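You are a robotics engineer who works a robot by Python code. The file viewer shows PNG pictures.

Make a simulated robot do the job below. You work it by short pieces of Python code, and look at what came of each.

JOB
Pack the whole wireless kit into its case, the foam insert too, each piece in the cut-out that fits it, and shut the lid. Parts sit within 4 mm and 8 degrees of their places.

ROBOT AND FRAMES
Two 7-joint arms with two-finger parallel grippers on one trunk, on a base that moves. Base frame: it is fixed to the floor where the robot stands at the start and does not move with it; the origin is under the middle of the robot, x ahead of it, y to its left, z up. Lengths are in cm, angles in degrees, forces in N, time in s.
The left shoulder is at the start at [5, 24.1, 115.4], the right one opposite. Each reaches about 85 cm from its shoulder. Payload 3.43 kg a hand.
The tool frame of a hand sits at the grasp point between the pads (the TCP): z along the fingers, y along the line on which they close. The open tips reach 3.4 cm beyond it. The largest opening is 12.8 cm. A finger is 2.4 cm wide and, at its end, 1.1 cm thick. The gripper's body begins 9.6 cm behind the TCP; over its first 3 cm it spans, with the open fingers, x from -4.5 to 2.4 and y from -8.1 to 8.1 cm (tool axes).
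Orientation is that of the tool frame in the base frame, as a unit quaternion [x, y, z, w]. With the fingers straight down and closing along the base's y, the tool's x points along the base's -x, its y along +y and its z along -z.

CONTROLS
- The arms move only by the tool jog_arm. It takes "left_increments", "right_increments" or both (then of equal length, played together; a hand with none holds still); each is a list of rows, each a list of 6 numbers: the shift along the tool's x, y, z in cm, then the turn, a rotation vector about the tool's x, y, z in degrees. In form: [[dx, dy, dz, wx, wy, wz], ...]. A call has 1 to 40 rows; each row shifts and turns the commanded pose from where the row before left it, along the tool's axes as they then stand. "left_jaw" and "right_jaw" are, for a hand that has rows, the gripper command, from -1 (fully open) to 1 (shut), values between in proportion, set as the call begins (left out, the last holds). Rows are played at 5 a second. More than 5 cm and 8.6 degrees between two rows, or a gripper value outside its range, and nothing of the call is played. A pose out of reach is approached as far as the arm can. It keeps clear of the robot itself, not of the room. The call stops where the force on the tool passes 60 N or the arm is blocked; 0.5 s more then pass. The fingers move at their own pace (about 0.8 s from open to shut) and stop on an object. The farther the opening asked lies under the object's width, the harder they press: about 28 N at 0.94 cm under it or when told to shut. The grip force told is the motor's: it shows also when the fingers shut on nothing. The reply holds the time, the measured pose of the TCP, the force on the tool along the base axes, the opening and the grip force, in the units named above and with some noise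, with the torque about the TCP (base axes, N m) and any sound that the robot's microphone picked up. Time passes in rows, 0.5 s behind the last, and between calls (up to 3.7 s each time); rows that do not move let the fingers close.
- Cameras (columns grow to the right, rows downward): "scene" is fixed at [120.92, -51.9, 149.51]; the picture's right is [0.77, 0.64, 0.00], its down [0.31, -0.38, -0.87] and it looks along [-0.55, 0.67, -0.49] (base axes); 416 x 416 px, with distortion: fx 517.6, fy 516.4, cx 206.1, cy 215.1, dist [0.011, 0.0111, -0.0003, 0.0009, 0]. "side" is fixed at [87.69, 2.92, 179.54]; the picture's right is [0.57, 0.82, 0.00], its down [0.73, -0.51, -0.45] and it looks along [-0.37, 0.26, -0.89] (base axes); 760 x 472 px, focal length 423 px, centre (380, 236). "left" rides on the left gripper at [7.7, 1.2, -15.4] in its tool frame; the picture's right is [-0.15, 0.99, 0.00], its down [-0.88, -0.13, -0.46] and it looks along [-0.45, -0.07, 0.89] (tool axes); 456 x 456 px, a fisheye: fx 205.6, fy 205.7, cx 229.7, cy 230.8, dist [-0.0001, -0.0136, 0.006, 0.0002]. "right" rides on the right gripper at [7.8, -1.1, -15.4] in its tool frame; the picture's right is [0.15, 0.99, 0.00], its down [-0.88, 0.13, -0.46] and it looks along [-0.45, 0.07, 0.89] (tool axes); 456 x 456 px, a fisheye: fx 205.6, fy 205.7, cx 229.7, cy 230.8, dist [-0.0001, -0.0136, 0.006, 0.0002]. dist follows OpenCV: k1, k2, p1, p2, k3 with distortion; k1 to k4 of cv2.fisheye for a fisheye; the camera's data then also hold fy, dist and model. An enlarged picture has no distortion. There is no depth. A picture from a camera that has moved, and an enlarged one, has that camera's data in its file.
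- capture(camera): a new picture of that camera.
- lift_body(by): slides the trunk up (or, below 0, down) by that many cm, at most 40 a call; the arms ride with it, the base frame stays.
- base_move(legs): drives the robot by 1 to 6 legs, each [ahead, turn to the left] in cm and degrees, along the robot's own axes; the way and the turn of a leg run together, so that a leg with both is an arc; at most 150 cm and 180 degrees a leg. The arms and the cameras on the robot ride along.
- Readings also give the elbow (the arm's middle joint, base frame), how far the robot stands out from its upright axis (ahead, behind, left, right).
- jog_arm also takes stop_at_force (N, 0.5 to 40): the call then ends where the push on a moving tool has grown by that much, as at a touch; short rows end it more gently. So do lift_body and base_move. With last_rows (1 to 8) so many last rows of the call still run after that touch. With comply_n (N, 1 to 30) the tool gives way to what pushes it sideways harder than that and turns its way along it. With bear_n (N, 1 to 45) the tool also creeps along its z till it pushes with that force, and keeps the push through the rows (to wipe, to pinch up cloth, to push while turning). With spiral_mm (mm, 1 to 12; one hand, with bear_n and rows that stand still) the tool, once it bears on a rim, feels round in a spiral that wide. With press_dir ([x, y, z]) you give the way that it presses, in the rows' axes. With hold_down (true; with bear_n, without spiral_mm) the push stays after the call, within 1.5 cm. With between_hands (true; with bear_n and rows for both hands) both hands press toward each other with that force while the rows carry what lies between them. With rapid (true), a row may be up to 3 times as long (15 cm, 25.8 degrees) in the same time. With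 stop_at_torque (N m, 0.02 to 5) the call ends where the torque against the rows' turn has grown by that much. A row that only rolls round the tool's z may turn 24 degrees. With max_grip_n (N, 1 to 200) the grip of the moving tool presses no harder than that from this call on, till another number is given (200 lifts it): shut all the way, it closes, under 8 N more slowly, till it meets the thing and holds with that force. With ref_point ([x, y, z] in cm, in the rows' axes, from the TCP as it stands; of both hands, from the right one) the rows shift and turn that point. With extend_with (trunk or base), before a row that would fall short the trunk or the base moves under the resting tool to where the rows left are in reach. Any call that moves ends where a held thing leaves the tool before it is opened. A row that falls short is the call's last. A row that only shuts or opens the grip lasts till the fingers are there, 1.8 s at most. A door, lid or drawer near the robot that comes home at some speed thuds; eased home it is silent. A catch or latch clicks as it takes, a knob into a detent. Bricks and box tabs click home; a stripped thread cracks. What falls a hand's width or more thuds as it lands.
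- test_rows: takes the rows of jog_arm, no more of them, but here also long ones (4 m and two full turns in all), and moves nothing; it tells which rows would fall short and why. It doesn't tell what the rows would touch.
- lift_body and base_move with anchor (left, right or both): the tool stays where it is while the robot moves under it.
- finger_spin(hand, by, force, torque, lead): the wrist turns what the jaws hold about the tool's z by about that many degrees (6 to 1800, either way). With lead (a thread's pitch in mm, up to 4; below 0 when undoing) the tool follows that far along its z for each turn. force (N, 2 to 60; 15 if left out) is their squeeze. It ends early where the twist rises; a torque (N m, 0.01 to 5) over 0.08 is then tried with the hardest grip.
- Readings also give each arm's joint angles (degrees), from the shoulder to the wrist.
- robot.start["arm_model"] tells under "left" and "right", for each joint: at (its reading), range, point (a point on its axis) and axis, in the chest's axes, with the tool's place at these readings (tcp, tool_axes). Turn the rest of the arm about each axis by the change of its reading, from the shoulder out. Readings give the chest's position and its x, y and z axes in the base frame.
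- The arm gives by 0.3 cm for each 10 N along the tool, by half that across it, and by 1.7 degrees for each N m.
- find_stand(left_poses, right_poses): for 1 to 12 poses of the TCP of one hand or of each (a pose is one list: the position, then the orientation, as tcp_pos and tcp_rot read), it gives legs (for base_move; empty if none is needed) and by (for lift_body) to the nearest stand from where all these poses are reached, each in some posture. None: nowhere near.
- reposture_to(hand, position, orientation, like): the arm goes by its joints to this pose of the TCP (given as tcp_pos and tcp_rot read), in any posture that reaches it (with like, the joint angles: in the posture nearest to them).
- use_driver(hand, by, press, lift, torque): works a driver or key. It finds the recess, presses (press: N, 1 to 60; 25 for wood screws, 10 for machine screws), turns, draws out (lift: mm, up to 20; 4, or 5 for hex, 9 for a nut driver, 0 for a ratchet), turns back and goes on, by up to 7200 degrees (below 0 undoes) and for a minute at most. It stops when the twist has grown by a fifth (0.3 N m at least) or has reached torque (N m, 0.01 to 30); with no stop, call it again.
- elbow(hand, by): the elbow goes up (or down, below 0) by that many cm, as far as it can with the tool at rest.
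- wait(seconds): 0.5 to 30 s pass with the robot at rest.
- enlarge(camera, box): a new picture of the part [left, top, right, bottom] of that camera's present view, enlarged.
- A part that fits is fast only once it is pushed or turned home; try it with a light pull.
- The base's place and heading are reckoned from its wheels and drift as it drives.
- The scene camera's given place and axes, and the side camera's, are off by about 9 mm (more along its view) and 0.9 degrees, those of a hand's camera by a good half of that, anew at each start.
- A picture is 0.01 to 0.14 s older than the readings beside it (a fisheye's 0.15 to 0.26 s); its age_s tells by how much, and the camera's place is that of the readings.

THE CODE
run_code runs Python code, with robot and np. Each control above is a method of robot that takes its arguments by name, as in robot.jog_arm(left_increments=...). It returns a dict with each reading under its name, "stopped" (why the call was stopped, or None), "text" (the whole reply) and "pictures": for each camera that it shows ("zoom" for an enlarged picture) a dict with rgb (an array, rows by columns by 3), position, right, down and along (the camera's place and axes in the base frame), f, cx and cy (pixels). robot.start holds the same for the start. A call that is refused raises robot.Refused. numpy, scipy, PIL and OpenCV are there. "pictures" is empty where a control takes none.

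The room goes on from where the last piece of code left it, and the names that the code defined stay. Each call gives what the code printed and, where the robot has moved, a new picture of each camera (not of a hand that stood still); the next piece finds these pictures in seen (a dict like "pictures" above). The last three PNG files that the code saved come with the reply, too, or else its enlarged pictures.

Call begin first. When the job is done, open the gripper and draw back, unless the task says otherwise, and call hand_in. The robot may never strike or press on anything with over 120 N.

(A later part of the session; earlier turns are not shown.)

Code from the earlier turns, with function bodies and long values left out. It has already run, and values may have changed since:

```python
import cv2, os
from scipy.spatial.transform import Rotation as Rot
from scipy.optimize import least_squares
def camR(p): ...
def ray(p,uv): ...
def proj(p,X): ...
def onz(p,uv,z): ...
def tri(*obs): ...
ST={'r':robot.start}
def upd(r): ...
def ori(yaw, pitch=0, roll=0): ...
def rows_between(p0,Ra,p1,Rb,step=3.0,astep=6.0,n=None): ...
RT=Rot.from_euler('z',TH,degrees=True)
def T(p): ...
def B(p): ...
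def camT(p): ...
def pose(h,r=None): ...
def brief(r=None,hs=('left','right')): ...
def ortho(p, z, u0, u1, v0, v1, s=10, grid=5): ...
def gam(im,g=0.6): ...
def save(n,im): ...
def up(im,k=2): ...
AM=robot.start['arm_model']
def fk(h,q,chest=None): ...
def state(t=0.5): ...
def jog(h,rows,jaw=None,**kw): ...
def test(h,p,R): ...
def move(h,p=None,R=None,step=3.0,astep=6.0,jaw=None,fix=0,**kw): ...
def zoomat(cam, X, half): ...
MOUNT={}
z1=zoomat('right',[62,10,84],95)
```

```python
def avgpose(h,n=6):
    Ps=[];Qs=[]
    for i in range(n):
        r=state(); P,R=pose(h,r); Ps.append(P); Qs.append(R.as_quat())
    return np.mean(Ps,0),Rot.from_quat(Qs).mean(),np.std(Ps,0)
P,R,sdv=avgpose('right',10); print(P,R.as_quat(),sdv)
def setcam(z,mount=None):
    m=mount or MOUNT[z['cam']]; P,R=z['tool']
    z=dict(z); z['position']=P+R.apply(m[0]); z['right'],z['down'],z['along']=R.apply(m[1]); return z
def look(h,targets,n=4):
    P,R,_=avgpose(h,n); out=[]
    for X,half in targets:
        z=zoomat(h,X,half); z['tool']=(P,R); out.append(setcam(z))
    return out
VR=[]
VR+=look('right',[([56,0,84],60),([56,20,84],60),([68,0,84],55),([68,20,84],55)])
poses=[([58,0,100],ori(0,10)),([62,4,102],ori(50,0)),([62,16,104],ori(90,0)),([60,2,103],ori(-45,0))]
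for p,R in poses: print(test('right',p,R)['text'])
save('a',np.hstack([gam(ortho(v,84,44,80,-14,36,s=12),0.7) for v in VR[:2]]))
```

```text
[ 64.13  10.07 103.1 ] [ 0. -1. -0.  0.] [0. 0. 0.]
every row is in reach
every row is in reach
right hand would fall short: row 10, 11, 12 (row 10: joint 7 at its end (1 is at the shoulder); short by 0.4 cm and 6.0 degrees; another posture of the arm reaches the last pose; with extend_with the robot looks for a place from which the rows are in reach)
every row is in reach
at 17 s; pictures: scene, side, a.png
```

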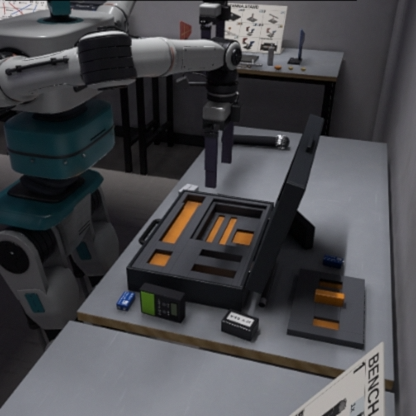

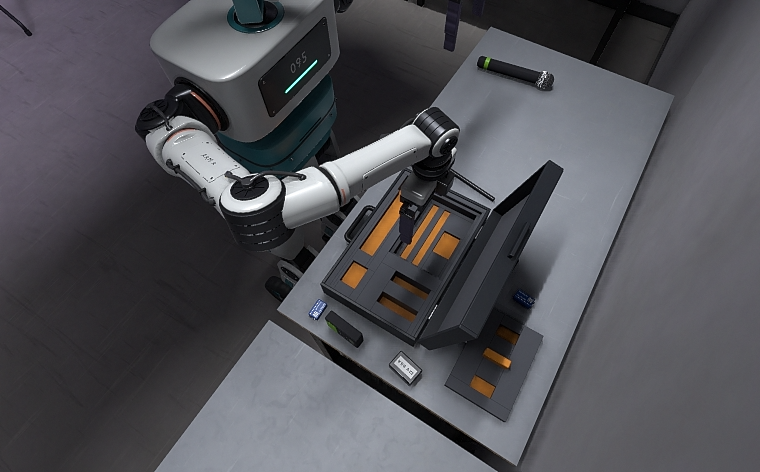

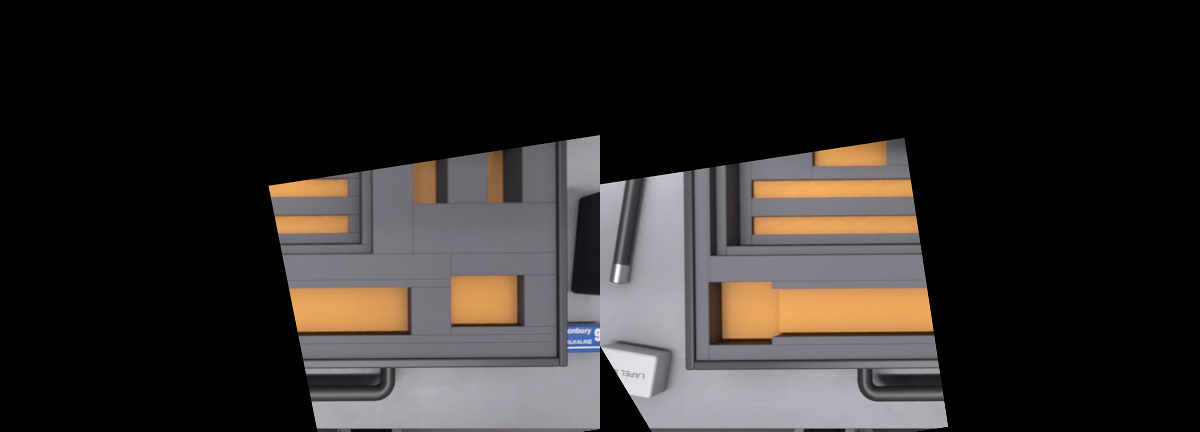

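```python
def look(h,targets):
    P,R=pose(h,state()); out=[]
    for X,half in targets:
        z=zoomat(h,X,half); z['tool']=(P,R); out.append(setcam(z))
    return out
TG=[([56,0,84],58),([56,20,84],58),([68,0,84],55),([68,20,84],55)]
for p,R in [([62,14,103],ori(55,0)),([58,-2,100],ori(0,12)),([60,4,103],ori(-50,0)),([60,14,104],ori(-95,0))]:
    t=test('right',p,R)['text']
    if 'every' not in t: print(t); continue
    move('right',p,R); brief(hs='right')
    VR+=look('right',TG)
def mosaic(vs,z,u0,u1,v0,v1,s=12):
    acc=0;w=0
    for v in vs:
        im=ortho(v,z,u0,u1,v0,v1,s).astype(float)
        m=ortho(dict(v,rgb=np.full(v['rgb'].shape[:2],255,np.uint8)),z,u0,u1,v0,v1,s)>250
        m=cv2.distanceTransform(m.astype(np.uint8),cv2.DIST_L2,3)**2
        acc=acc+im*m[...,None];w=w+m
    return (acc/(w[...,None]+1e-6)).astype(np.uint8)
ms=[gam(mosaic(VR[i:i+4],84,44,80,-14,36),0.7) for i in range(0,len(VR),4)]
while len(ms)<6: ms.append(ms[0]*0)
save('a',np.vstack([np.hstack(ms[0:2]),np.hstack(ms[2:4]),np.hstack(ms[4:6])]))
```

```text
right p [ 61.99  13.9  103.09] z [ 0.  0. -1.] y [-0.82  0.58 -0.  ] F [ 0.38 -0.38  1.3 ] open 12.79 g 0.1 q [104.6, 12.4, -98.7, 90.3, -75.8, 84.7, -159.0] elb [ 52.72 -14.61 128.83]
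t 19.9 stopped None base [18.06 14.47] -0.6 chest [ 18.11  14.38 121.6 ] out [51.2, 28.0, 57.4, 34.6]
right p [ 57.97  -1.94 100.  ] z [ 0.21 -0.   -0.98] y [-0.  1. -0.] F [ 1.   -0.21 -0.9 ] open 12.79 g 0.1 q [110.8, 44.5, -109.3, 126.3, -92.8, 75.8, -99.3] elb [ 44.96 -30.23 129.29]
t 22.8 stopped None base [18.06 14.46] -0.6 chest [ 18.05  14.5  121.33] out [42.3, 28.0, 57.4, 51.1]
right p [ 60.12   3.83 103.05] z [-0.01  0.   -1.  ] y [ 0.77  0.64 -0.  ] F [-0.88 -0.27 -0.4 ] open 12.79 g 0.0 q [110.5, 30.2, -104.8, 105.7, -73.5, 81.4, -58.2] elb [ 49.12 -23.92 130.72]
t 25.5 stopped None base [18.05 14.47] -0.6 chest [ 18.13  14.5  121.44] out [49.1, 28.0, 57.4, 44.3]
right p [ 59.9   14.29 103.99] z [ 0.   -0.01 -1.  ] y [ 1.   -0.09  0.  ] F [-0.   -0.76 -0.4 ] open 12.79 g 0.0 q [112.7, 11.2, -105.6, 93.9, -68.3, 78.6, -8.0] elb [ 51.49 -14.16 132.73]
t 27.9 stopped None base [18.05 14.47] -0.6 chest [ 18.11  14.46 121.47] out [50.1, 28.0, 57.4, 34.1]
at 28 s; pictures: scene, right, side, a.png
```

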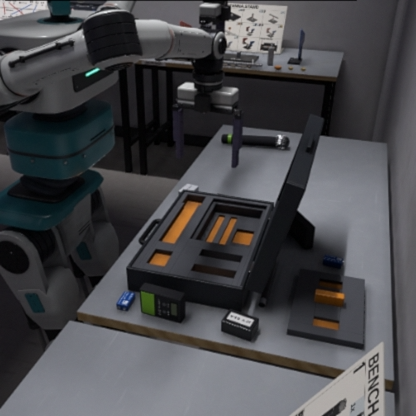

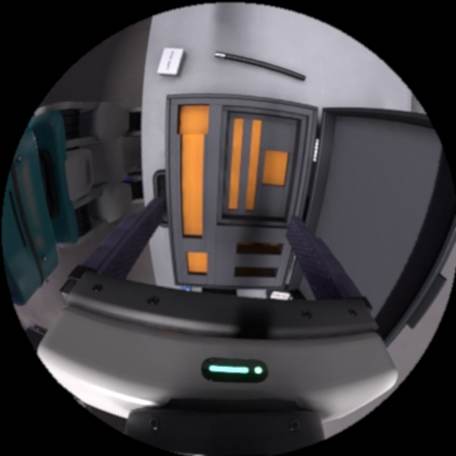

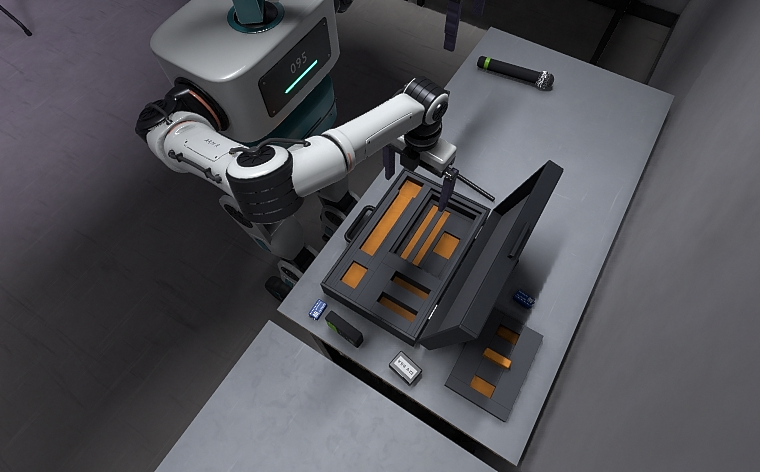

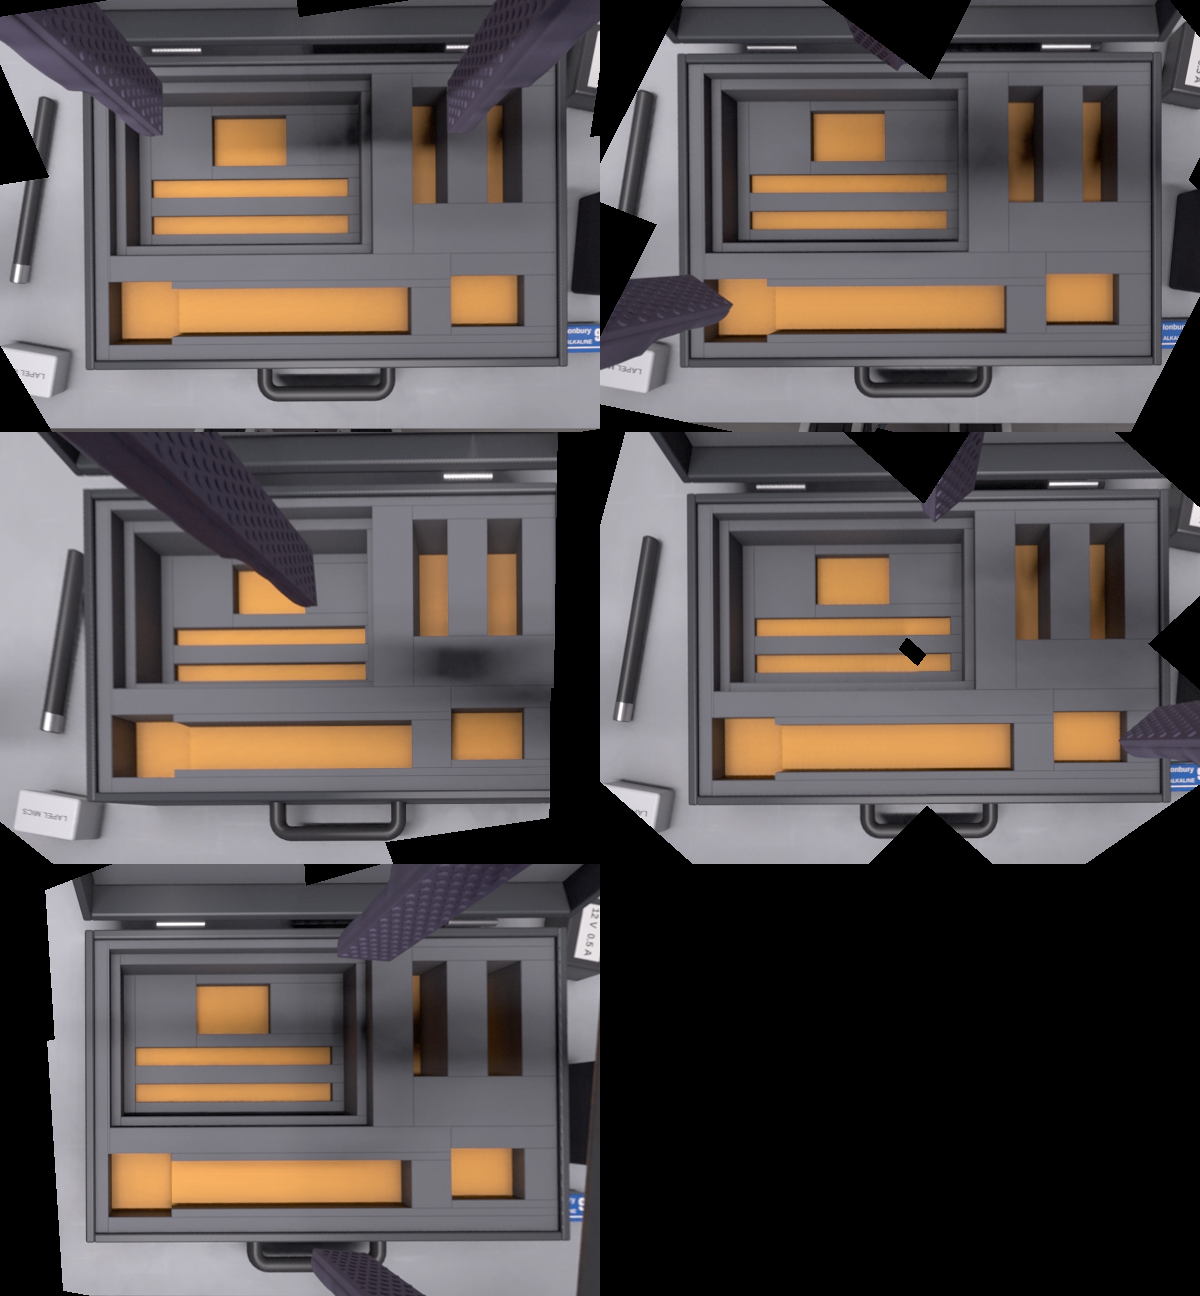

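```python
from scipy.ndimage import map_coordinates, gaussian_filter1d
def sample(v,X):
    uv=proj(v,X.reshape(-1,3)); H,W=v['rgb'].shape[:2]
    ok=(uv[:,0]>2)&(uv[:,0]<W-3)&(uv[:,1]>2)&(uv[:,1]<H-3)
    if 'g' not in v: v['g']=(255*(v['rgb']/255.)**0.7)
    c=np.stack([map_coordinates(v['g'][...,k],[uv[:,1],uv[:,0]],order=1) for k in range(3)],-1)
    return c.reshape(*X.shape[:-1],3),ok.reshape(X.shape[:-1]),uv.reshape(*X.shape[:-1],2)
# case-frame rectangles: [u0,u1,v0,v1], level, sides used (0:u0 1:u1 2:v0 3:v1)
RECT={'A':[[52.75,57.1,-7.67,-1.6],'top',(0,1,2,3)],'micb':[[52.0,56.0,1.75,21.7],'top',(0,1,2)],'mich':[[51.25,56.5,21.7,26.9],'top',(0,1,3)],
 'bp1':[[63.1,72.75,-1.25,1.6],'top',(0,1,2,3)],'bp2':[[63.1,72.75,-7.5,-4.6],'top',(0,1,2,3)]}
LEV={'top':84.0}; CASE=np.array([0.,0.,0.]); CC=np.array([62.,9.5])
def c2t(P,case):
    P=np.array(P,float); a=np.radians(case[2]); c,s=np.cos(a),np.sin(a); d=P[...,:2]-CC
    Q=P.copy(); Q[...,0]=CC[0]+case[0]+c*d[...,0]-s*d[...,1]; Q[...,1]=CC[1]+case[1]+s*d[...,0]+c*d[...,1]; return Q
def t2c(P,case):
    P=np.array(P,float); a=-np.radians(case[2]); c,s=np.cos(a),np.sin(a); d=P[...,:2]-CC-case[:2]
    Q=P.copy(); Q[...,0]=CC[0]+c*d[...,0]-s*d[...,1]; Q[...,1]=CC[1]+s*d[...,0]+c*d[...,1]; return Q
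def edges(v,case,w=0.35,names=None,thr=25):
    out=[]; ts=np.arange(w,-w,-0.02)
    for n,(r,lv,sides) in RECT.items():
        if names and n not in names: continue
        for s in sides:
            a,b=(r[2],r[3]) if s<2 else (r[0],r[1]); L=np.arange(a+0.5,b-0.49,0.4); sg=-1 if s%2==0 else 1
            X=np.zeros((len(L),len(ts),3)); X[...,2]=LEV[lv]
            X[...,0 if s<2 else 1]=r[s]+sg*ts[None,:]; X[...,1 if s<2 else 0]=L[:,None]
            c,ok,uv=sample(v,c2t(X,case))
            for i in range(len(L)):
                if not ok[i].all(): continue
                p=c[i]; o=p[:4].mean(0)
                if abs(o[0]-o[1])>7 or abs(o[2]-o[1])>18 or o[1]<55: continue
                g=np.linalg.norm(gaussian_filter1d(p,1.5,axis=0,order=1),axis=1)*10
                pk=[j for j in range(3,len(g)-3) if g[j]>thr and g[j]>=g[j-1] and g[j]>g[j+1]]
                if not pk: continue
                j=pk[0]; dj=0.5*(g[j-1]-g[j+1])/(g[j-1]-2*g[j]+g[j+1])
                out.append((n,s,uv[i,j]+dj*(uv[i,j+1]-uv[i,j-1])/2))
    return out
def mountp(m,x): return (m[0]+x[:3],Rot.from_rotvec(np.radians(x[3:6])).apply(m[1]))
MOUNT0=dict(MOUNT)
def fitall(VS,ES,h,freerect=True,x0=None):
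    keys=[(n,s) for n in RECT for s in RECT[n][2]] if freerect else []; lv=list(LEV) if freerect else []
    def unpack(x):
        rr={n:list(RECT[n][0]) for n in RECT}; L=dict(LEV)
        for k,(n,s) in enumerate(keys): rr[n][s]=x[7+k]
        for k,l in enumerate(lv): L[l]=x[7+len(keys)+k]
        return mountp(MOUNT0[h],x),(np.array([CASE[0],CASE[1],x[6]]) if freerect else CASE),rr,L
    pre=[(np.array([e[2] for e in E]),E) for E in ES]
    def res(x,split=False):
        m,case,rr,L=unpack(x); o=[]
        for v,(uv,E) in zip(VS,pre):
            if len(E)==0: o.append(np.zeros(0)); continue
            vv=setcam(v,m); z=np.array([L[RECT[e[0]][1]] for e in E]); d=ray(vv,uv)
            X=t2c(vv['position']+d*((z-vv['position'][2])/d[:,2])[:,None],case)
            ax=np.array([0 if e[1]<2 else 1 for e in E])
            o.append(X[np.arange(len(E)),ax]-np.array([rr[e[0]][e[1]] for e in E]))
        if split: return o
        return np.r_[np.concatenate(o),x[:3]*0.3,x[3:6]*0.3]
    x=np.r_[np.zeros(6) if x0 is None else x0,CASE[2],[RECT[n][0][s] for n,s in keys],[LEV[l] for l in lv]]
    s=least_squares(res,x,loss='soft_l1',f_scale=0.05)
    m,case,rr,L=unpack(s.x)
    print('mount',s.x[:6],'yaw',case[2],L,'mad',np.median(abs(s.fun)),'n',len(s.fun))
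    return s.x,m,case,rr,L,res(s.x,True)
off=[(0,0),(2,5),(-1,0),(-4,-3),(-9,0)]
ES=[edges(v,np.array([off[i//4][0]/12,off[i//4][1]/12,0.]),0.4) for i,v in enumerate(VR)]
for it in range(2):
    x,m,case,rr,L,rs=fitall(VR,ES,'right')
    MOUNT['right']=m; CASE=case; LEV.update(L)
    for n in rr: RECT[n][0]=rr[n]
    VR=[setcam(v) for v in VR]; ES=[edges(v,CASE,0.3) for v in VR]
for n in RECT: print(n,np.array(RECT[n][0]),np.diff(RECT[n][0])[[0,2]])
for k in range(0,len(VR),4):
    a=np.concatenate(rs[k:k+4]); print(len(a),np.median(a),np.median(abs(a)))
```

```text
mount [ 0.11  0.    0.69 -0.45  0.35 -0.5 ] yaw 0.8748610528693521 {'top': np.float64(83.1889538752033)} mad 0.0169823666520319 n 1932
mount [ 0.1  -0.01  0.68 -0.46  0.36 -0.5 ] yaw 0.8723506190538847 {'top': np.float64(83.19721001048408)} mad 0.016932987373951214 n 1948
A [52.41 56.7  -7.29 -1.2 ] [4.28 6.09]
micb [51.75 55.75  2.11 21.7 ] [ 4.   19.59]
mich [51.1  56.39 21.7  27.4 ] [5.29 5.7 ]
bp1 [62.71 72.39 -1.    1.89] [9.68 2.89]
bp2 [62.7  72.37 -7.18 -4.31] [9.67 2.87]
350 -0.00042964102555842487 0.038510516647790816
421 0.0022188931450557448 0.01479805344449403
400 0.0008089875732402163 0.0130999508066445
403 -0.011183051089830087 0.020075366446861587
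368 0.004026176176695484 0.012504470983550675
at 28 s; pictures: none, as the robot has not moved
```

```python
move('right',[59.6,-3,98],ori(0),jaw=1)
move('right',[59.6,-3,89],ori(0),fix=1); brief(hs='right')
def down(h,dist,f=3,step=0.25,d=(0,0,-1),**kw):
    P,R=pose(h); n=int(np.ceil(dist/step)); v=R.inv().apply(np.array(d,float)/np.linalg.norm(d))*dist/n
    rows=[[float(a) for a in v]+[0,0,0]]*n
    while rows:
        r=jog(h,rows[:40],stop_at_force=f,**kw); rows=rows[40:]
        if r['stopped']: break
    return r
r=down('right',4,f=3,step=0.15); print(r['text'])
```

```text
right p [59.56 -2.91 88.98] z [ 0.  0. -1.] y [0.01 1.   0.  ] F [-0.04  0.67  0.1 ] open 0.0 g 21.9 q [95.6, 40.4, -113.4, 110.2, -93.0, 69.7, -110.5] elb [ 47.58 -28.65 122.92]
t 33.6 stopped None base [18.05 14.46] -0.6 chest [ 18.13  14.42 121.34] out [46.0, 28.0, 57.4, 49.6]
t: 36.7
left_tcp_pos: [27.02, 66.35, 116.77]
left_tcp_rot: [-0.2, 0.98, 0.0, 0.0]
left_wrist_force: [-0.4, -0.2, -0.8]
left_moment: [-0.03, -0.03, -0.03]
left_opening: 12.81
left_grasp_force: 0.1
left_joint angles: [2.5, 122.5, 16.8, 116.2, 127.4, -91.0, 30.9]
left_elbow: [-2.97, 68.71, 138.66]
right_tcp_pos: [55.87, 21.04, 87.3]
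right_tcp_rot: [-0.2, 0.98, 0.001, 0.001]
right_wrist_force: [-0.7, -0.3, -0.3]
right_moment: [-0.01, 0.0, -0.01]
right_opening: 0.0
right_grasp_force: 22.3
right_joint angles: [93.7, 39.7, -114.1, 109.1, -94.7, 68.4, -110.4]
right_elbow: [54.96, -6.92, 121.86]
right joints allow a turn about the tool's z of: [280.0, -60.0]
trunk travel left (down, up): [-38.5, 1.6]
robot x, y, heading: [10.82, 20.45, 22.8]
stands out: [46.1, 28.0, 57.4, 49.3]
chest position: [10.91, 20.45, 121.33]
chest axes: [[0.9204, 0.3909, 0.0], [-0.3909, 0.9204, 0.0], [0.0, 0.0, 1.0]]
stopped in row 13 (right hand): the force on the tool changed by as much as was asked; the commanded pose now lies on the row's line, as far along as the tool got
at 37 s; pictures: scene, right, side
```

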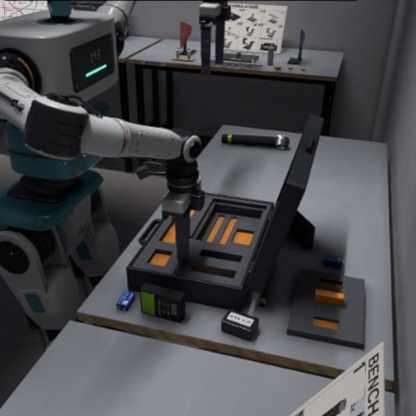

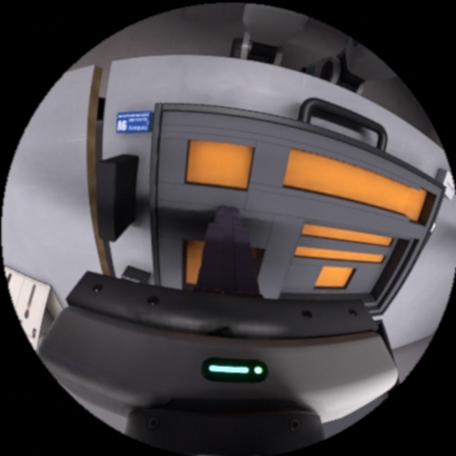

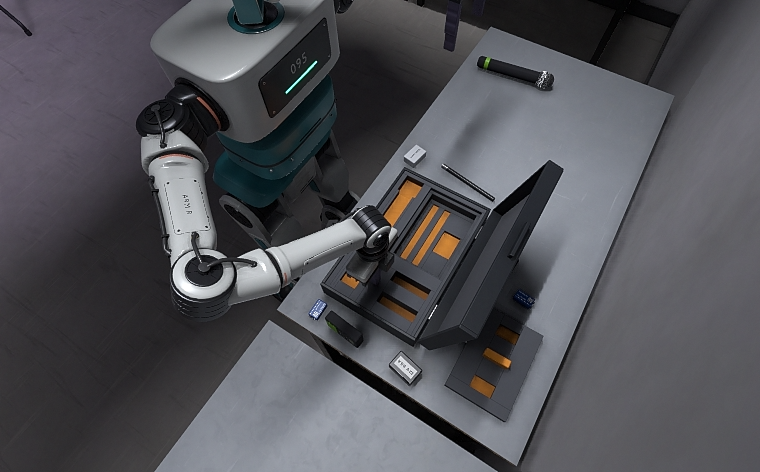

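```python
for i in range(6):
    r=jog('right',[[0,0,0.08,0,0,0],[0]*6,[0]*6,[0]*6]); print(pose('right')[0],T(r['right_wrist_force']))
    if r['right_wrist_force'][2]>5: break
zt=look('right',[(pose('right')[0]+[0,0,-3.4],30)])[0]
im=up(gam(zt['rgb'],0.5)); P,R=pose('right')
for a in (-1.2,1.2):
    for b in (-1.1,0,1.1):
        c=proj(zt,P+R.apply([a,b,3.4]))[0]*2+0.5; cv2.circle(im,(int(c[0]),int(c[1])),3,(255,0,0),-1)
save('a',im)
```

```text
[59.63 -2.88 87.3 ] [ 0.87 -0.27  2.6 ]
[59.63 -2.88 87.3 ] [-1.25 -0.11  6.  ]
at 39 s; pictures: scene, side, a.png
```

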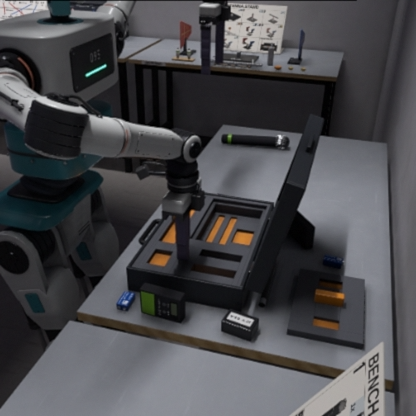

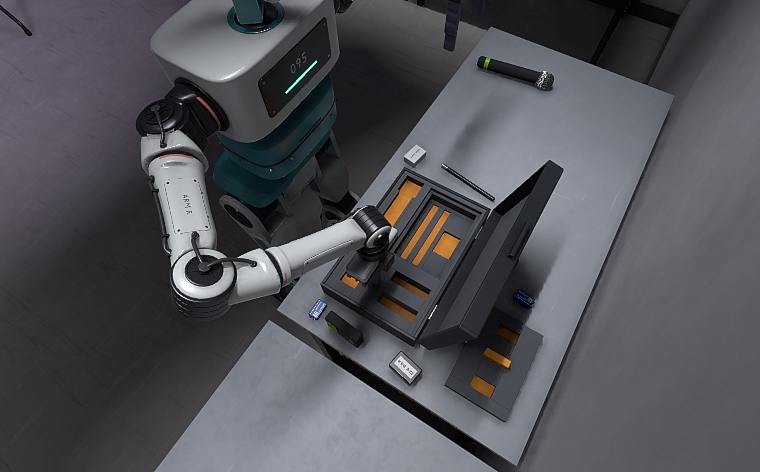

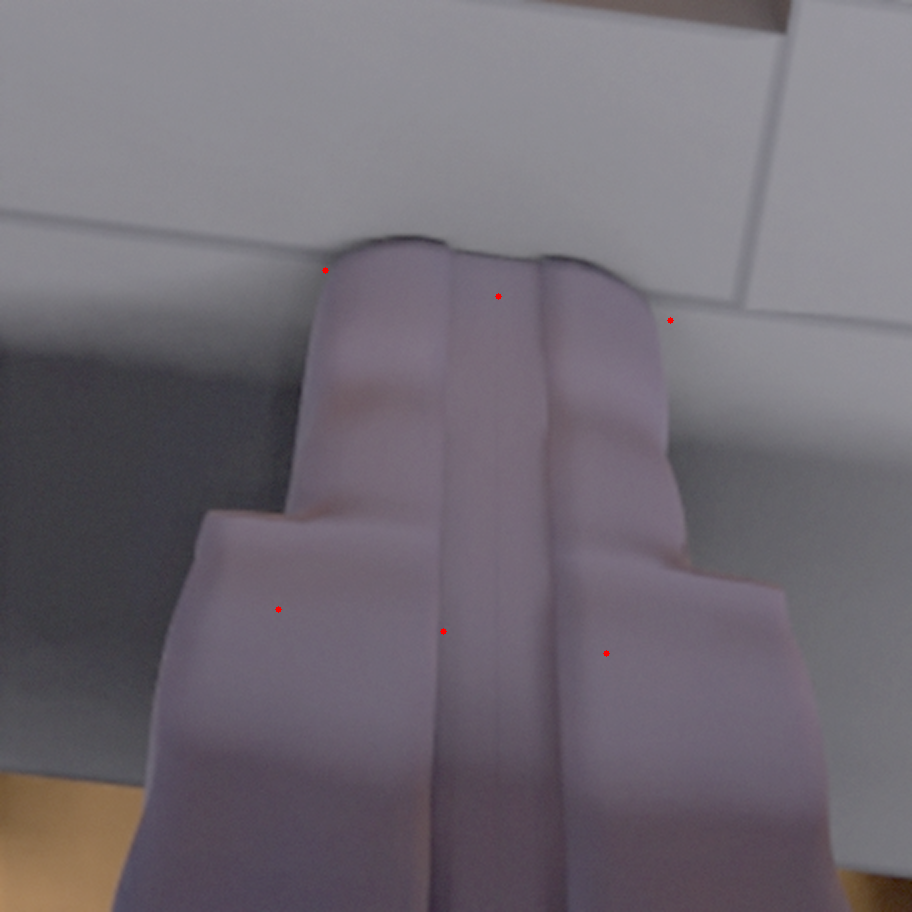

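```python
move('right',[59.6,-3,92],ori(0)); move('right',[62,-4,100],ori(0),jaw=-1)
FIXLEV={'top':83.9}; LEV['top']=83.9
def fitall(VS,ES,h,freerect=True,x0=None,freecase=False):
    keys=[(n,s) for n in RECT for s in RECT[n][2]] if freerect else []; lv=[l for l in LEV if l not in FIXLEV] if freerect else []
    def unpack(x):
        rr={n:list(RECT[n][0]) for n in RECT}; L=dict(LEV)
        for k,(n,s) in enumerate(keys): rr[n][s]=x[7+k]
        for k,l in enumerate(lv): L[l]=x[7+len(keys)+k]
        return mountp(MOUNT0[h],x),(np.array([CASE[0],CASE[1],x[6]]) if freerect else CASE),rr,L
    pre=[(np.array([e[2] for e in E]),E) for E in ES]
    def res(x,split=False):
        m,case,rr,L=unpack(x); o=[]
        for v,(uv,E) in zip(VS,pre):
            if len(E)==0: o.append(np.zeros(0)); continue
            vv=setcam(v,m); z=np.array([L[RECT[e[0]][1]] for e in E]); d=ray(vv,uv)
            X=t2c(vv['position']+d*((z-vv['position'][2])/d[:,2])[:,None],case)
            ax=np.array([0 if e[1]<2 else 1 for e in E])
            o.append(X[np.arange(len(E)),ax]-np.array([rr[e[0]][e[1]] for e in E]))
        if split: return o
        return np.r_[np.concatenate(o),x[:3]*0.3,x[3:6]*0.3]
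    x=np.r_[np.zeros(6) if x0 is None else x0,CASE[2],[RECT[n][0][s] for n,s in keys],[LEV[l] for l in lv]]
    s=least_squares(res,x,loss='soft_l1',f_scale=0.05)
    m,case,rr,L=unpack(s.x)
    print('mount',s.x[:6],'yaw',case[2],L,'mad',np.median(abs(s.fun)),'n',len(s.fun))
    return s.x,m,case,rr,L,res(s.x,True)
def refit():
    global CASE,VR,ES,rs
    x,m,case,rr,L,rs=fitall(VR,ES,'right')
    MOUNT['right']=m; CASE=case; LEV.update(L)
    for n in rr: RECT[n][0]=rr[n]
    VR=[setcam(v) for v in VR]; ES=[edges(v,CASE,0.3) for v in VR]
refit(); refit()
for n in RECT: print(n,np.array(RECT[n][0]),np.diff(RECT[n][0])[[0,2]])
def grid(im,u1,v1,s,st=2):
    im=im.copy(); H,W=im.shape[:2]
    for u in range(int(u1),int(u1-H/s)-1,-1):
        y=int(round((u1-u)*s)); cv2.line(im,(0,y),(8 if u%st else 14,y),(255,255,0),1)
        if u%st==0: cv2.putText(im,str(u),(15,y+4),0,0.4,(255,255,0),1)
    for v in range(int(v1),int(v1-W/s)-1,-1):
        x=int(round((v1-v)*s)); cv2.line(im,(x,0),(x,8 if v%st else 14),(255,255,0),1)
        if v%st==0: cv2.putText(im,str(v),(x-8,26),0,0.4,(255,255,0),1)
    return im
ims=[]
for z in (83.9,79.0):
    ims.append(np.hstack([grid(gam(mosaic(VR[i:i+4],z,57,76,3,29,s=24),0.7),76,29,24) for i in (8,16)]))
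save('a',np.vstack(ims))
```

```text
mount [ 0.07 -0.06 -0.07 -0.61  0.45 -0.04] yaw 0.3949950082842186 {'top': 83.9} mad 0.02852009061908234 n 1948
mount [ 0.07 -0.06 -0.07 -0.61  0.46 -0.04] yaw 0.3982280004986021 {'top': 83.9} mad 0.02841805669947206 n 1949
A [52.38 56.67 -7.32 -1.23] [4.29 6.09]
micb [51.72 55.72  2.09 21.7 ] [ 4.   19.61]
mich [51.05 56.36 21.7  27.45] [5.31 5.75]
bp1 [62.68 72.37 -1.02  1.87] [9.69 2.89]
bp2 [62.68 72.35 -7.21 -4.34] [9.67 2.87]
at 41 s; pictures: scene, right, side, a.png
```

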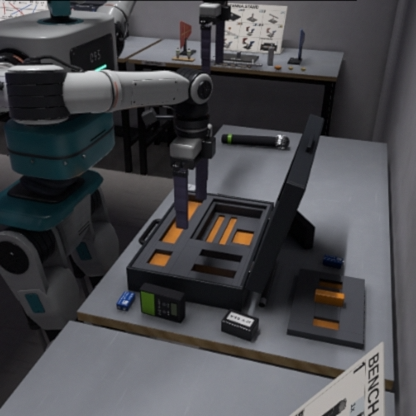

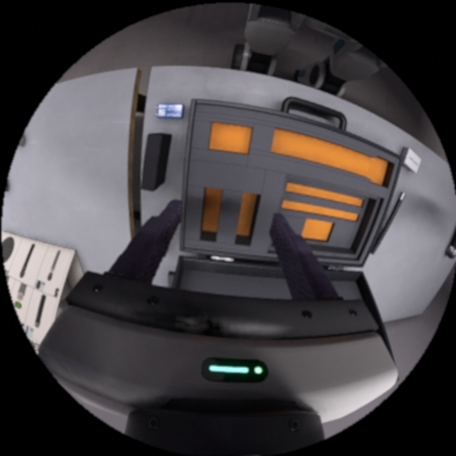

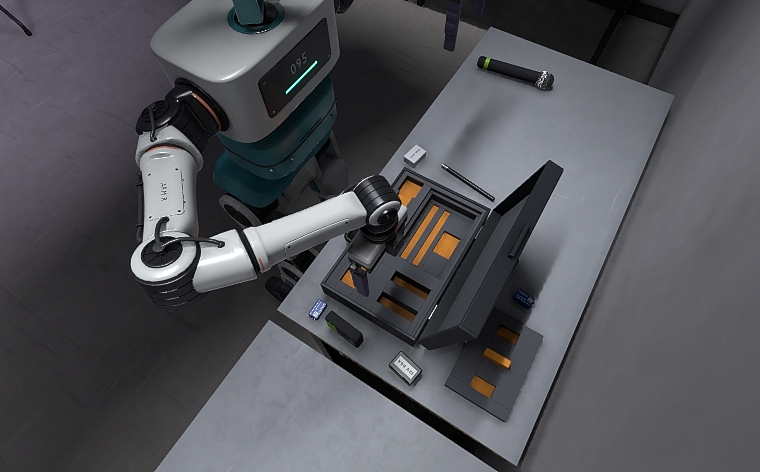

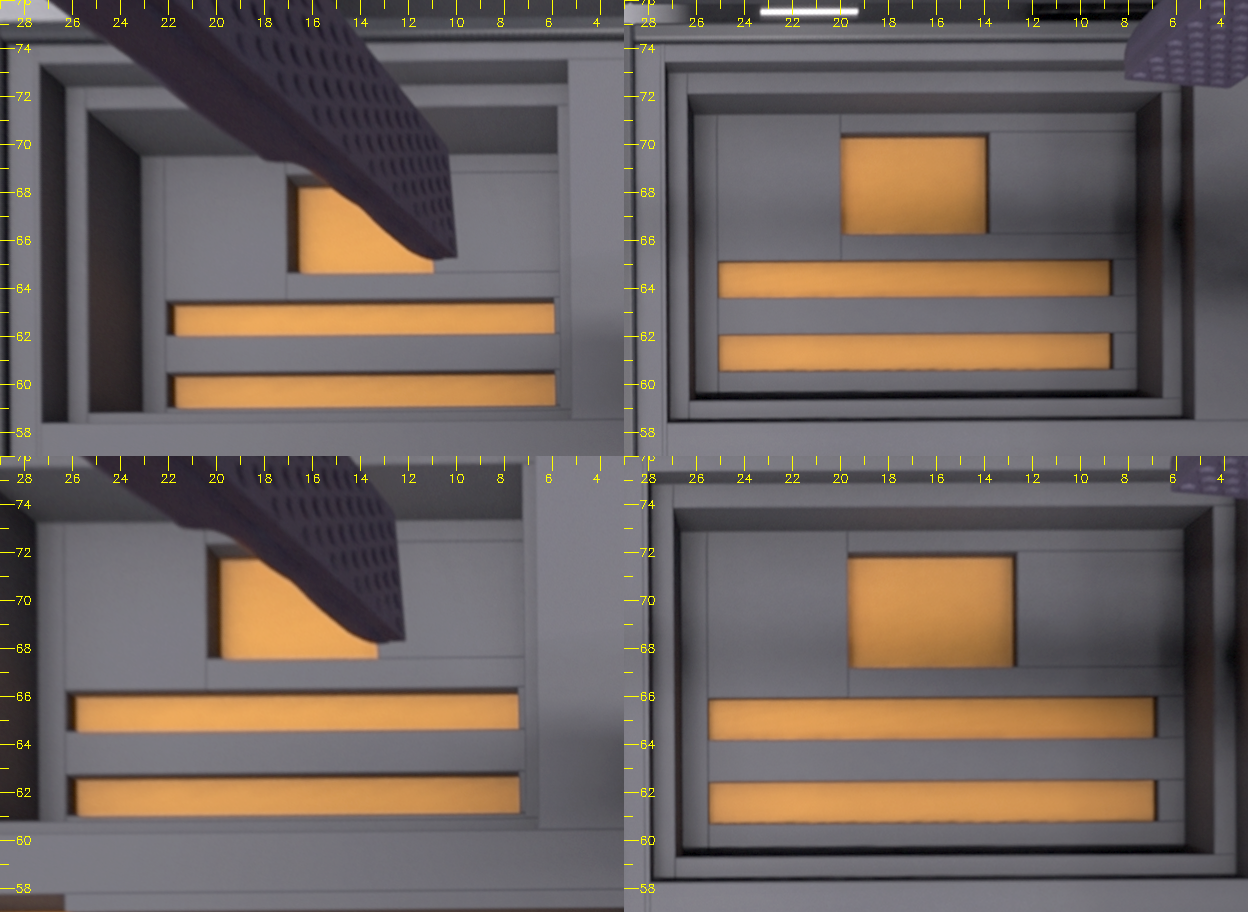

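```python
def c_(r):
    a=t2c([[r[0],(r[2]+r[3])/2,0],[r[1],(r[2]+r[3])/2,0],[(r[0]+r[1])/2,r[2],0],[(r[0]+r[1])/2,r[3],0]],CASE); return [a[0,0],a[1,0],a[2,1],a[3,1]]
LEV['floor']=79.93
RECT['B']=[c_([67.05,71.75,12.85,19.75]),'floor',(0,1,2,3)]
RECT['ant1']=[c_([60.72,62.42,7.1,25.4]),'floor',(0,1,2,3)]
RECT['ant2']=[c_([64.1,65.8,7.1,25.4]),'floor',(0,1,2,3)]
RECT['bay']=[c_([58.5,73.2,5.3,27.25]),'top',(0,1,2,3)]
VR+=look('right',TG[:1]+TG[2:])
ES=[edges(v,CASE,0.3) for v in VR]
refit(); refit()
for n in RECT: print(n,np.array(RECT[n][0]),np.diff(RECT[n][0])[[0,2]])
move('right',[64,-14,98],ori(0))
OA=look('right',[([50,-13.5,79],32),([59,-14,82],42),([76,-14.5,80],32)])
move('right',[74,-24,99],ori(35,5)); brief(hs='right')
OB=look('right',[([50,-13.5,79],32),([59,-14,82],42),([76,-14.5,80],32),([85,0,79],50)])
save('a',np.vstack([np.hstack([gam(v['rgb'],0.6) for v in OA]),np.hstack([gam(v['rgb'],0.6) for v in OB[:3]])]))
save('b',up(gam(OB[3]['rgb'],0.5)))
```

```text
mount [ 0.06 -0.01 -0.08 -0.58  0.47  0.15] yaw 0.1373168964454919 {'top': 83.9, 'floor': np.float64(79.93437506102424)} mad 0.030228969265027494 n 6027
mount [ 0.18 -0.14 -0.07 -0.78  0.31  0.28] yaw -0.013130703335951567 {'top': 83.9, 'floor': np.float64(80.0382948854871)} mad 0.029333484025251266 n 6068
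A [52.39 56.68 -7.36 -1.27] [4.28 6.09]
micb [51.7  55.71  2.05 21.7 ] [ 4.01 19.65]
mich [51.02 56.33 21.7  27.5 ] [5.32 5.8 ]
bp1 [62.68 72.38 -1.04  1.85] [9.69 2.9 ]
bp2 [62.69 72.37 -7.23 -4.35] [9.68 2.88]
B [67.05 71.76 12.8  19.72] [4.71 6.91]
ant1 [60.75 62.46  7.09 25.44] [ 1.71 18.35]
ant2 [64.14 65.86  7.1  25.44] [ 1.71 18.34]
bay [58.48 73.02  5.2  27.47] [14.54 22.27]
MISS [-3.66  3.69 -0.54] 12.988133676132495
right p [ 70.34 -20.31  98.46] z [ 0.05  0.03 -1.  ] y [-0.38  0.93  0.01] F [-1.35  0.15 -0.2 ] open 12.81 g 0.0 q [94.2, 55.0, -95.3, 85.1, -87.4, 85.3, -172.5] elb [ 42.25 -34.08 122.93]
t 44.3 stopped None base [18.06 14.46] -0.6 chest [ 18.17  14.39 121.67] out [56.8, 28.0, 57.5, 54.6]
at 45 s; pictures: scene, right, side, a.png, b.png
```

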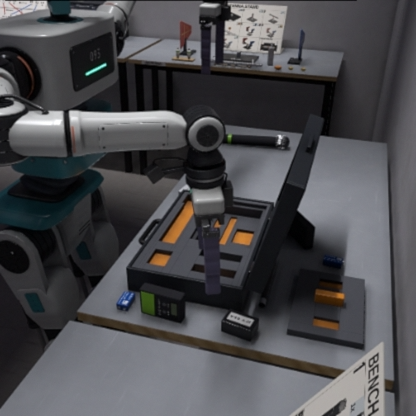

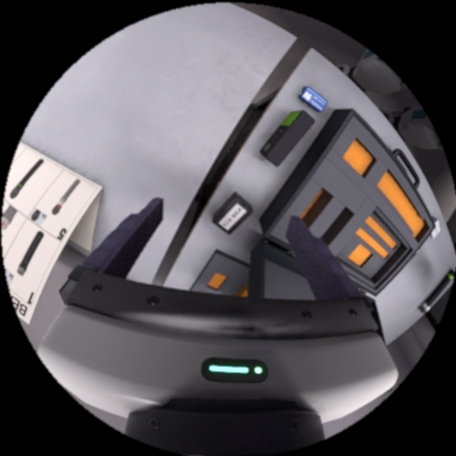

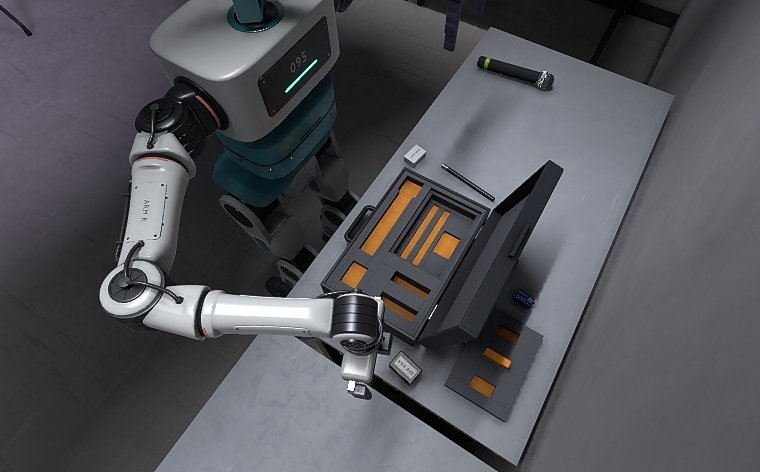

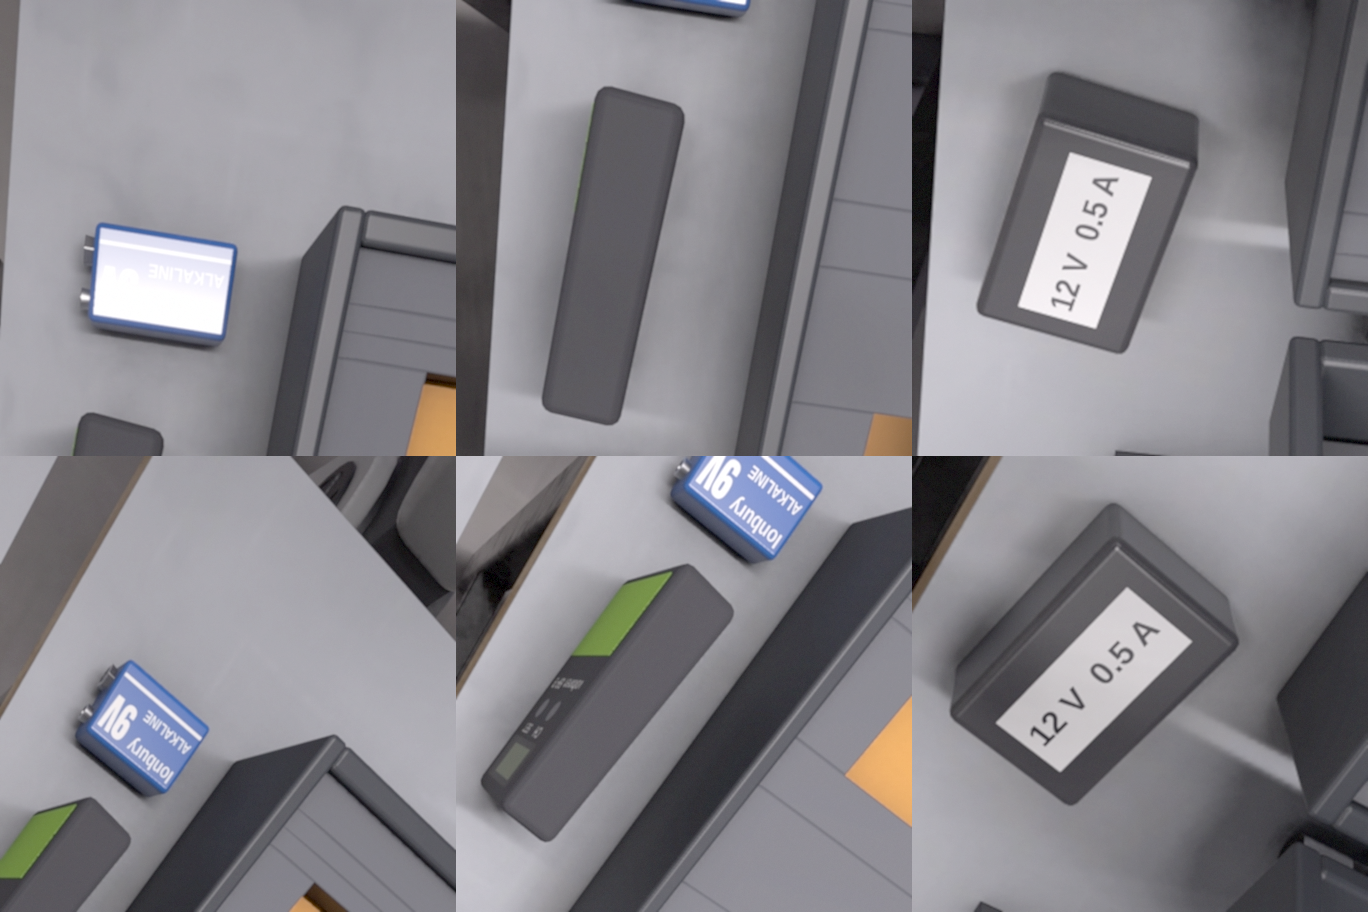

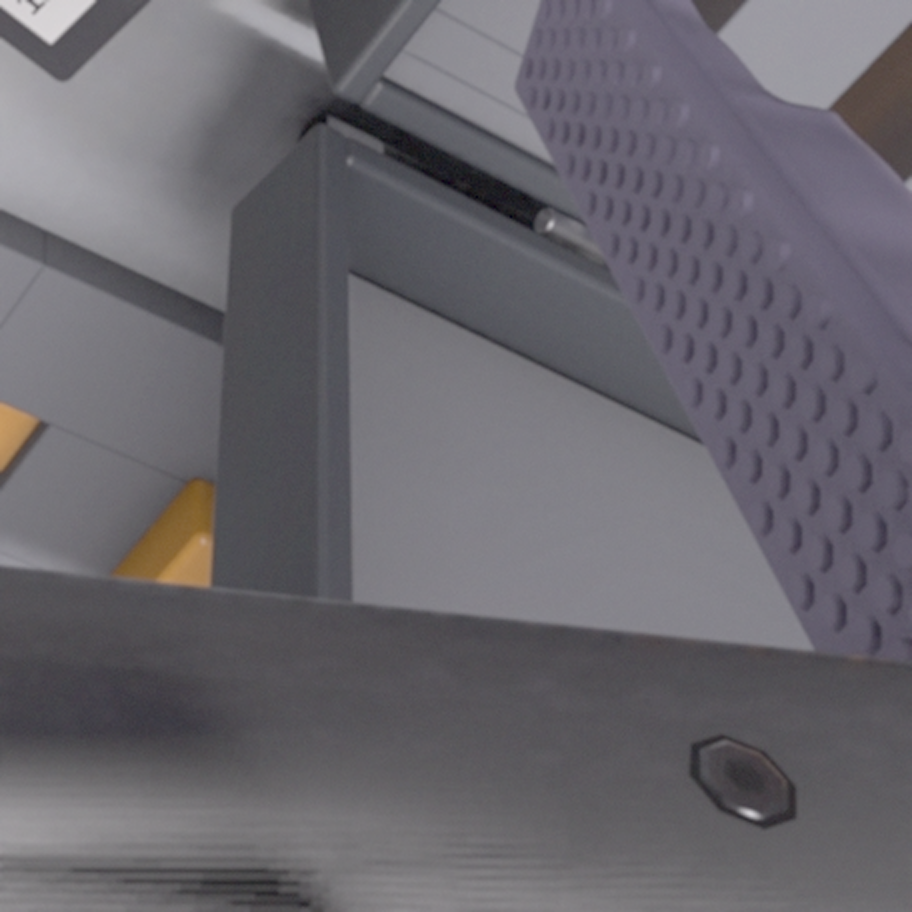

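```python
def move(h,p=None,R=None,step=3.0,astep=6.0,jaw=None,fix=0,check=True,**kw):
    p0,Ra=pose(h)
    p=p0 if p is None else np.array(p,float); R=Ra if R is None else R
    rows=rows_between(p0,Ra,p,R,step,astep)
    if check:
        t=test(h,p,R)['text']
        if 'every row' not in t: raise Exception(t)
    while rows:
        r=jog(h,rows[:40],jaw,**kw); rows=rows[40:]
        if r['stopped']: brief(hs=h); raise Exception('STOP '+str(r['stopped']))
    for i in range(fix):
        p0,Ra=pose(h)
        if np.linalg.norm(p0-p)>1.5: break
        r=jog(h,rows_between(p0,Ra,p,R,n=1))
    p0,Ra=pose(h); e=np.linalg.norm(p0-p); ea=np.degrees((Ra.inv()*R).magnitude())
    if e>0.45 or ea>1.3: print('MISS',p0-p,ea)
    if e>1.5 or ea>4: raise Exception('missed')
    return r
BAY=RECT.pop('bay')
def groups(VS):
    g=[];last=None
    for v in VS:
        if last is None or not np.allclose(v['tool'][0],last): g.append(g[-1]+1 if g else 0)
        else: g.append(g[-1])
        last=v['tool'][0]
    return g
def ba(VS,h,freerect=True):
    ES=[edges(v,CASE,0.3) for v in VS]; g=groups(VS); ng=g[-1]+1
    keys=[(n,s) for n in RECT for s in RECT[n][2]] if freerect else []; lv=[l for l in LEV if l not in FIXLEV] if freerect else []
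    kidx={k:i for i,k in enumerate([(n,s) for n in RECT for s in RECT[n][2]])}; lidx={l:i for i,l in enumerate(LEV)}
    pre=[]
    for v,E in zip(VS,ES):
        if len(E)==0: pre.append(None); continue
        d=ray(v,np.array([e[2] for e in E]))@camR(v).T
        pre.append((d,np.array([lidx[RECT[e[0]][1]] for e in E]),np.array([0 if e[1]<2 else 1 for e in E]),np.array([kidx[(e[0],e[1])] for e in E])))
    rv0=np.array([RECT[n][0][s] for n,s in kidx]); 
    def unpack(x):
        rv=x[7+6*ng:7+6*ng+len(keys)] if freerect else rv0; L=dict(LEV)
        for k,l in enumerate(lv): L[l]=x[7+6*ng+len(keys)+k]
        return mountp(MOUNT0[h],x),(np.array([CASE[0],CASE[1],x[6]]) if freerect else CASE),rv,L,x[7:7+6*ng].reshape(ng,6)
    def res(x):
        m,case,rv,L,dp=unpack(x); Lz=np.array(list(L.values())); o=[]
        for v,pr,gi in zip(VS,pre,g):
            if pr is None: continue
            P,R=v['tool']; P=P+dp[gi,:3]; R=R*Rot.from_rotvec(np.radians(dp[gi,3:]))
            c=P+R.apply(m[0]); d=pr[0]@R.apply(m[1]); X=t2c(c+d*((Lz[pr[1]]-c[2])/d[:,2])[:,None],case)
            e=(X[np.arange(len(d)),pr[2]]-rv[pr[3]])/0.02
            o.append(np.sign(e)*np.sqrt(np.log1p(e*e))*0.4)
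        return np.r_[np.concatenate(o),x[:3]/0.4,x[3:6]/0.5,(dp/np.array([.07,.07,.07,.12,.12,.12])).ravel()]
    m=MOUNT[h]; x=np.r_[m[0]-MOUNT0[h][0],np.degrees(Rot.align_vectors(m[1],MOUNT0[h][1])[0].as_rotvec()),CASE[2],np.zeros(6*ng),rv0 if freerect else [],[LEV[l] for l in lv]]
    s=least_squares(res,x,max_nfev=60)
    m,case,rv,L,dp=unpack(s.x); print('mount',s.x[:6],'yaw',case[2],L,'med',np.median(abs(s.fun))); print(dp)
    MOUNT[h]=m; CASE[:]=case; LEV.update(L)
    for (n,sd_),val in zip(kidx,rv): RECT[n][0][sd_]=val
    return [setcam(v) for v in VS]
VR=ba(VR,'right'); VR=ba(VR,'right')
for n in RECT: print(n,np.array(RECT[n][0]),np.diff(RECT[n][0])[[0,2]])
OA=[setcam(v) for v in OA];OB=[setcam(v) for v in OB]
for a,b in [((1069,152),(1128,587)),((1151,177),(1192,641)),((1097,328),(1060,772)),((1017,307),(996,725))]:
    print('psu label',tri((OA[2],(a[0]-912,a[1])),(OB[2],(b[0]-912,b[1]-456))))
```

```text
mount [ 0.17  0.08  0.08 -0.42  0.29  0.16] yaw 0.22566694950266217 {'top': 83.9, 'floor': np.float64(79.90470401521289)} med 0.1432936483514066
[[ 0.04 -0.06 -0.03  0.06  0.08  0.08]
 [-0.03  0.   -0.02  0.    0.06 -0.13]
 [ 0.03 -0.01  0.03 -0.08  0.13  0.05]
 [-0.09  0.04  0.01 -0.06 -0.04 -0.01]
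 [ 0.04 -0.02  0.    0.   -0.1  -0.1 ]
 [ 0.02  0.05  0.02  0.05 -0.12  0.12]]
mount [ 0.17  0.08  0.08 -0.42  0.29  0.15] yaw 0.2313515644053474 {'top': 83.9, 'floor': np.float64(79.89973577186433)} med 0.14230380960591849
[[ 0.04 -0.06 -0.03  0.06  0.08  0.08]
 [-0.03  0.   -0.02 -0.    0.05 -0.12]
 [ 0.03 -0.01  0.03 -0.08  0.14  0.04]
 [-0.09  0.04  0.01 -0.06 -0.05 -0.01]
 [ 0.04 -0.02  0.    0.01 -0.1  -0.1 ]
 [ 0.02  0.05  0.02  0.05 -0.12  0.12]]
A [52.39 56.66 -7.3  -1.22] [4.28 6.08]
micb [51.73 55.72  2.08 21.7 ] [ 3.99 19.62]
mich [51.08 56.36 21.7  27.33] [5.28 5.63]
bp1 [62.65 72.31 -1.01  1.87] [9.66 2.88]
bp2 [62.65 72.31 -7.19 -4.32] [9.65 2.88]
B [67.05 71.75 12.76 19.64] [4.69 6.88]
ant1 [60.77 62.48  7.08 25.36] [ 1.72 18.28]
ant2 [64.16 65.87  7.08 25.36] [ 1.71 18.28]
psu label (array([ 73.27, -16.69,  81.13]), [0.01, 0.01])
psu label (array([ 73.74, -14.53,  81.02]), [0.02, 0.02])
psu label (array([ 78.69, -15.45,  80.91]), [0.03, 0.03])
psu label (array([ 78.16, -17.64,  81.17]), [0.0, 0.0])
at 45 s; pictures: none, as the robot has not moved
```

```python
def tv(v,z,c,hu,hv=None,s=40,g=0.6):
    hv=hv or hu; u1=np.ceil(c[0]+hu); v1=np.ceil(c[1]+hv)
    return grid(gam(ortho(v,z,u1-2*hu,u1,v1-2*hv,v1,s),g),u1,v1,s,1)
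print('bat',tri((OA[0],(98,224)),(OB[0],(131,660-456))),tri((OA[0],(237,244)),(OB[0],(209,731-456))))
print('bp',tri((OA[1],(606-456,87)),(OB[1],(688-456,566-456))),tri((OA[1],(614-456,424)),(OB[1],(550-456,841-456))))
print('case foot',tri((OA[0],(302,259)),(OB[0],(233,763-456))),tri((OA[2],(1286-912,182)),(OB[2],(1277-912,697-456))))
print('case rim',tri((OA[0],(343,207)),(OB[0],(333,737-456))))
save('a',np.vstack([np.hstack([tv(O[0],79.6,(51,-15),5.5),tv(O[1],84.2,(60,-14.5),5.5),tv(O[2],81.05,(76,-16),5.5)]) for O in (OA,OB)]))
brief(hs='left')
for p,R in [([58,36,100],ori(0)),([62,30,104],ori(-50,0)),([58,30,104],ori(45,0)),([60,22,104],ori(90,0)),([60,22,104],ori(-90,0))]: print(test('left',p,R)['text'])
```

```text
bat (array([ 49.64, -17.38,  79.61]), [0.03, 0.03]) (array([ 49.51, -13.01,  79.38]), [0.08, 0.08])
bp (array([ 54.91, -16.81,  83.92]), [0.03, 0.03]) (array([ 64.17, -15.49,  84.38]), [0.01, 0.01])
case foot (array([ 49.3 , -10.78,  78.06]), [0.02, 0.02]) (array([ 74.98, -10.68,  78.09]), [0.0, 0.0])
case rim (array([ 49.19, -10.65,  84.02]), [0.05, 0.05])
left p [ 51.15  50.17 116.77] z [ 0.  0. -1.] y [0.01 1.   0.  ] F [-0.21 -0.24 -0.6 ] open 12.81 g 0.0 q [2.5, 122.3, 16.5, 116.5, 127.1, -90.7, 31.0] elb [ 24.67  64.55 138.79]
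t 44.8 stopped None base [18.06 14.47] -0.6 chest [ 18.16  14.37 121.67] out [56.7, 28.0, 57.4, 54.7]
every row is in reach
every row is in reach
every row is in reach
left hand would fall short: row 11, 12 (row 11: joint 1, 2 at its end (1 is at the shoulder); short by 1.5 cm and 4.0 degrees; another posture of the arm reaches the last pose; with extend_with the robot looks for a place from which the rows are in reach)
left hand would fall short: row 11, 12 (row 11: joint 1, 2 at its end (1 is at the shoulder); short by 1.5 cm and 4.0 degrees; another posture of the arm reaches the last pose; with extend_with the robot looks for a place from which the rows are in reach)
at 45 s; pictures: scene, side, a.png
```

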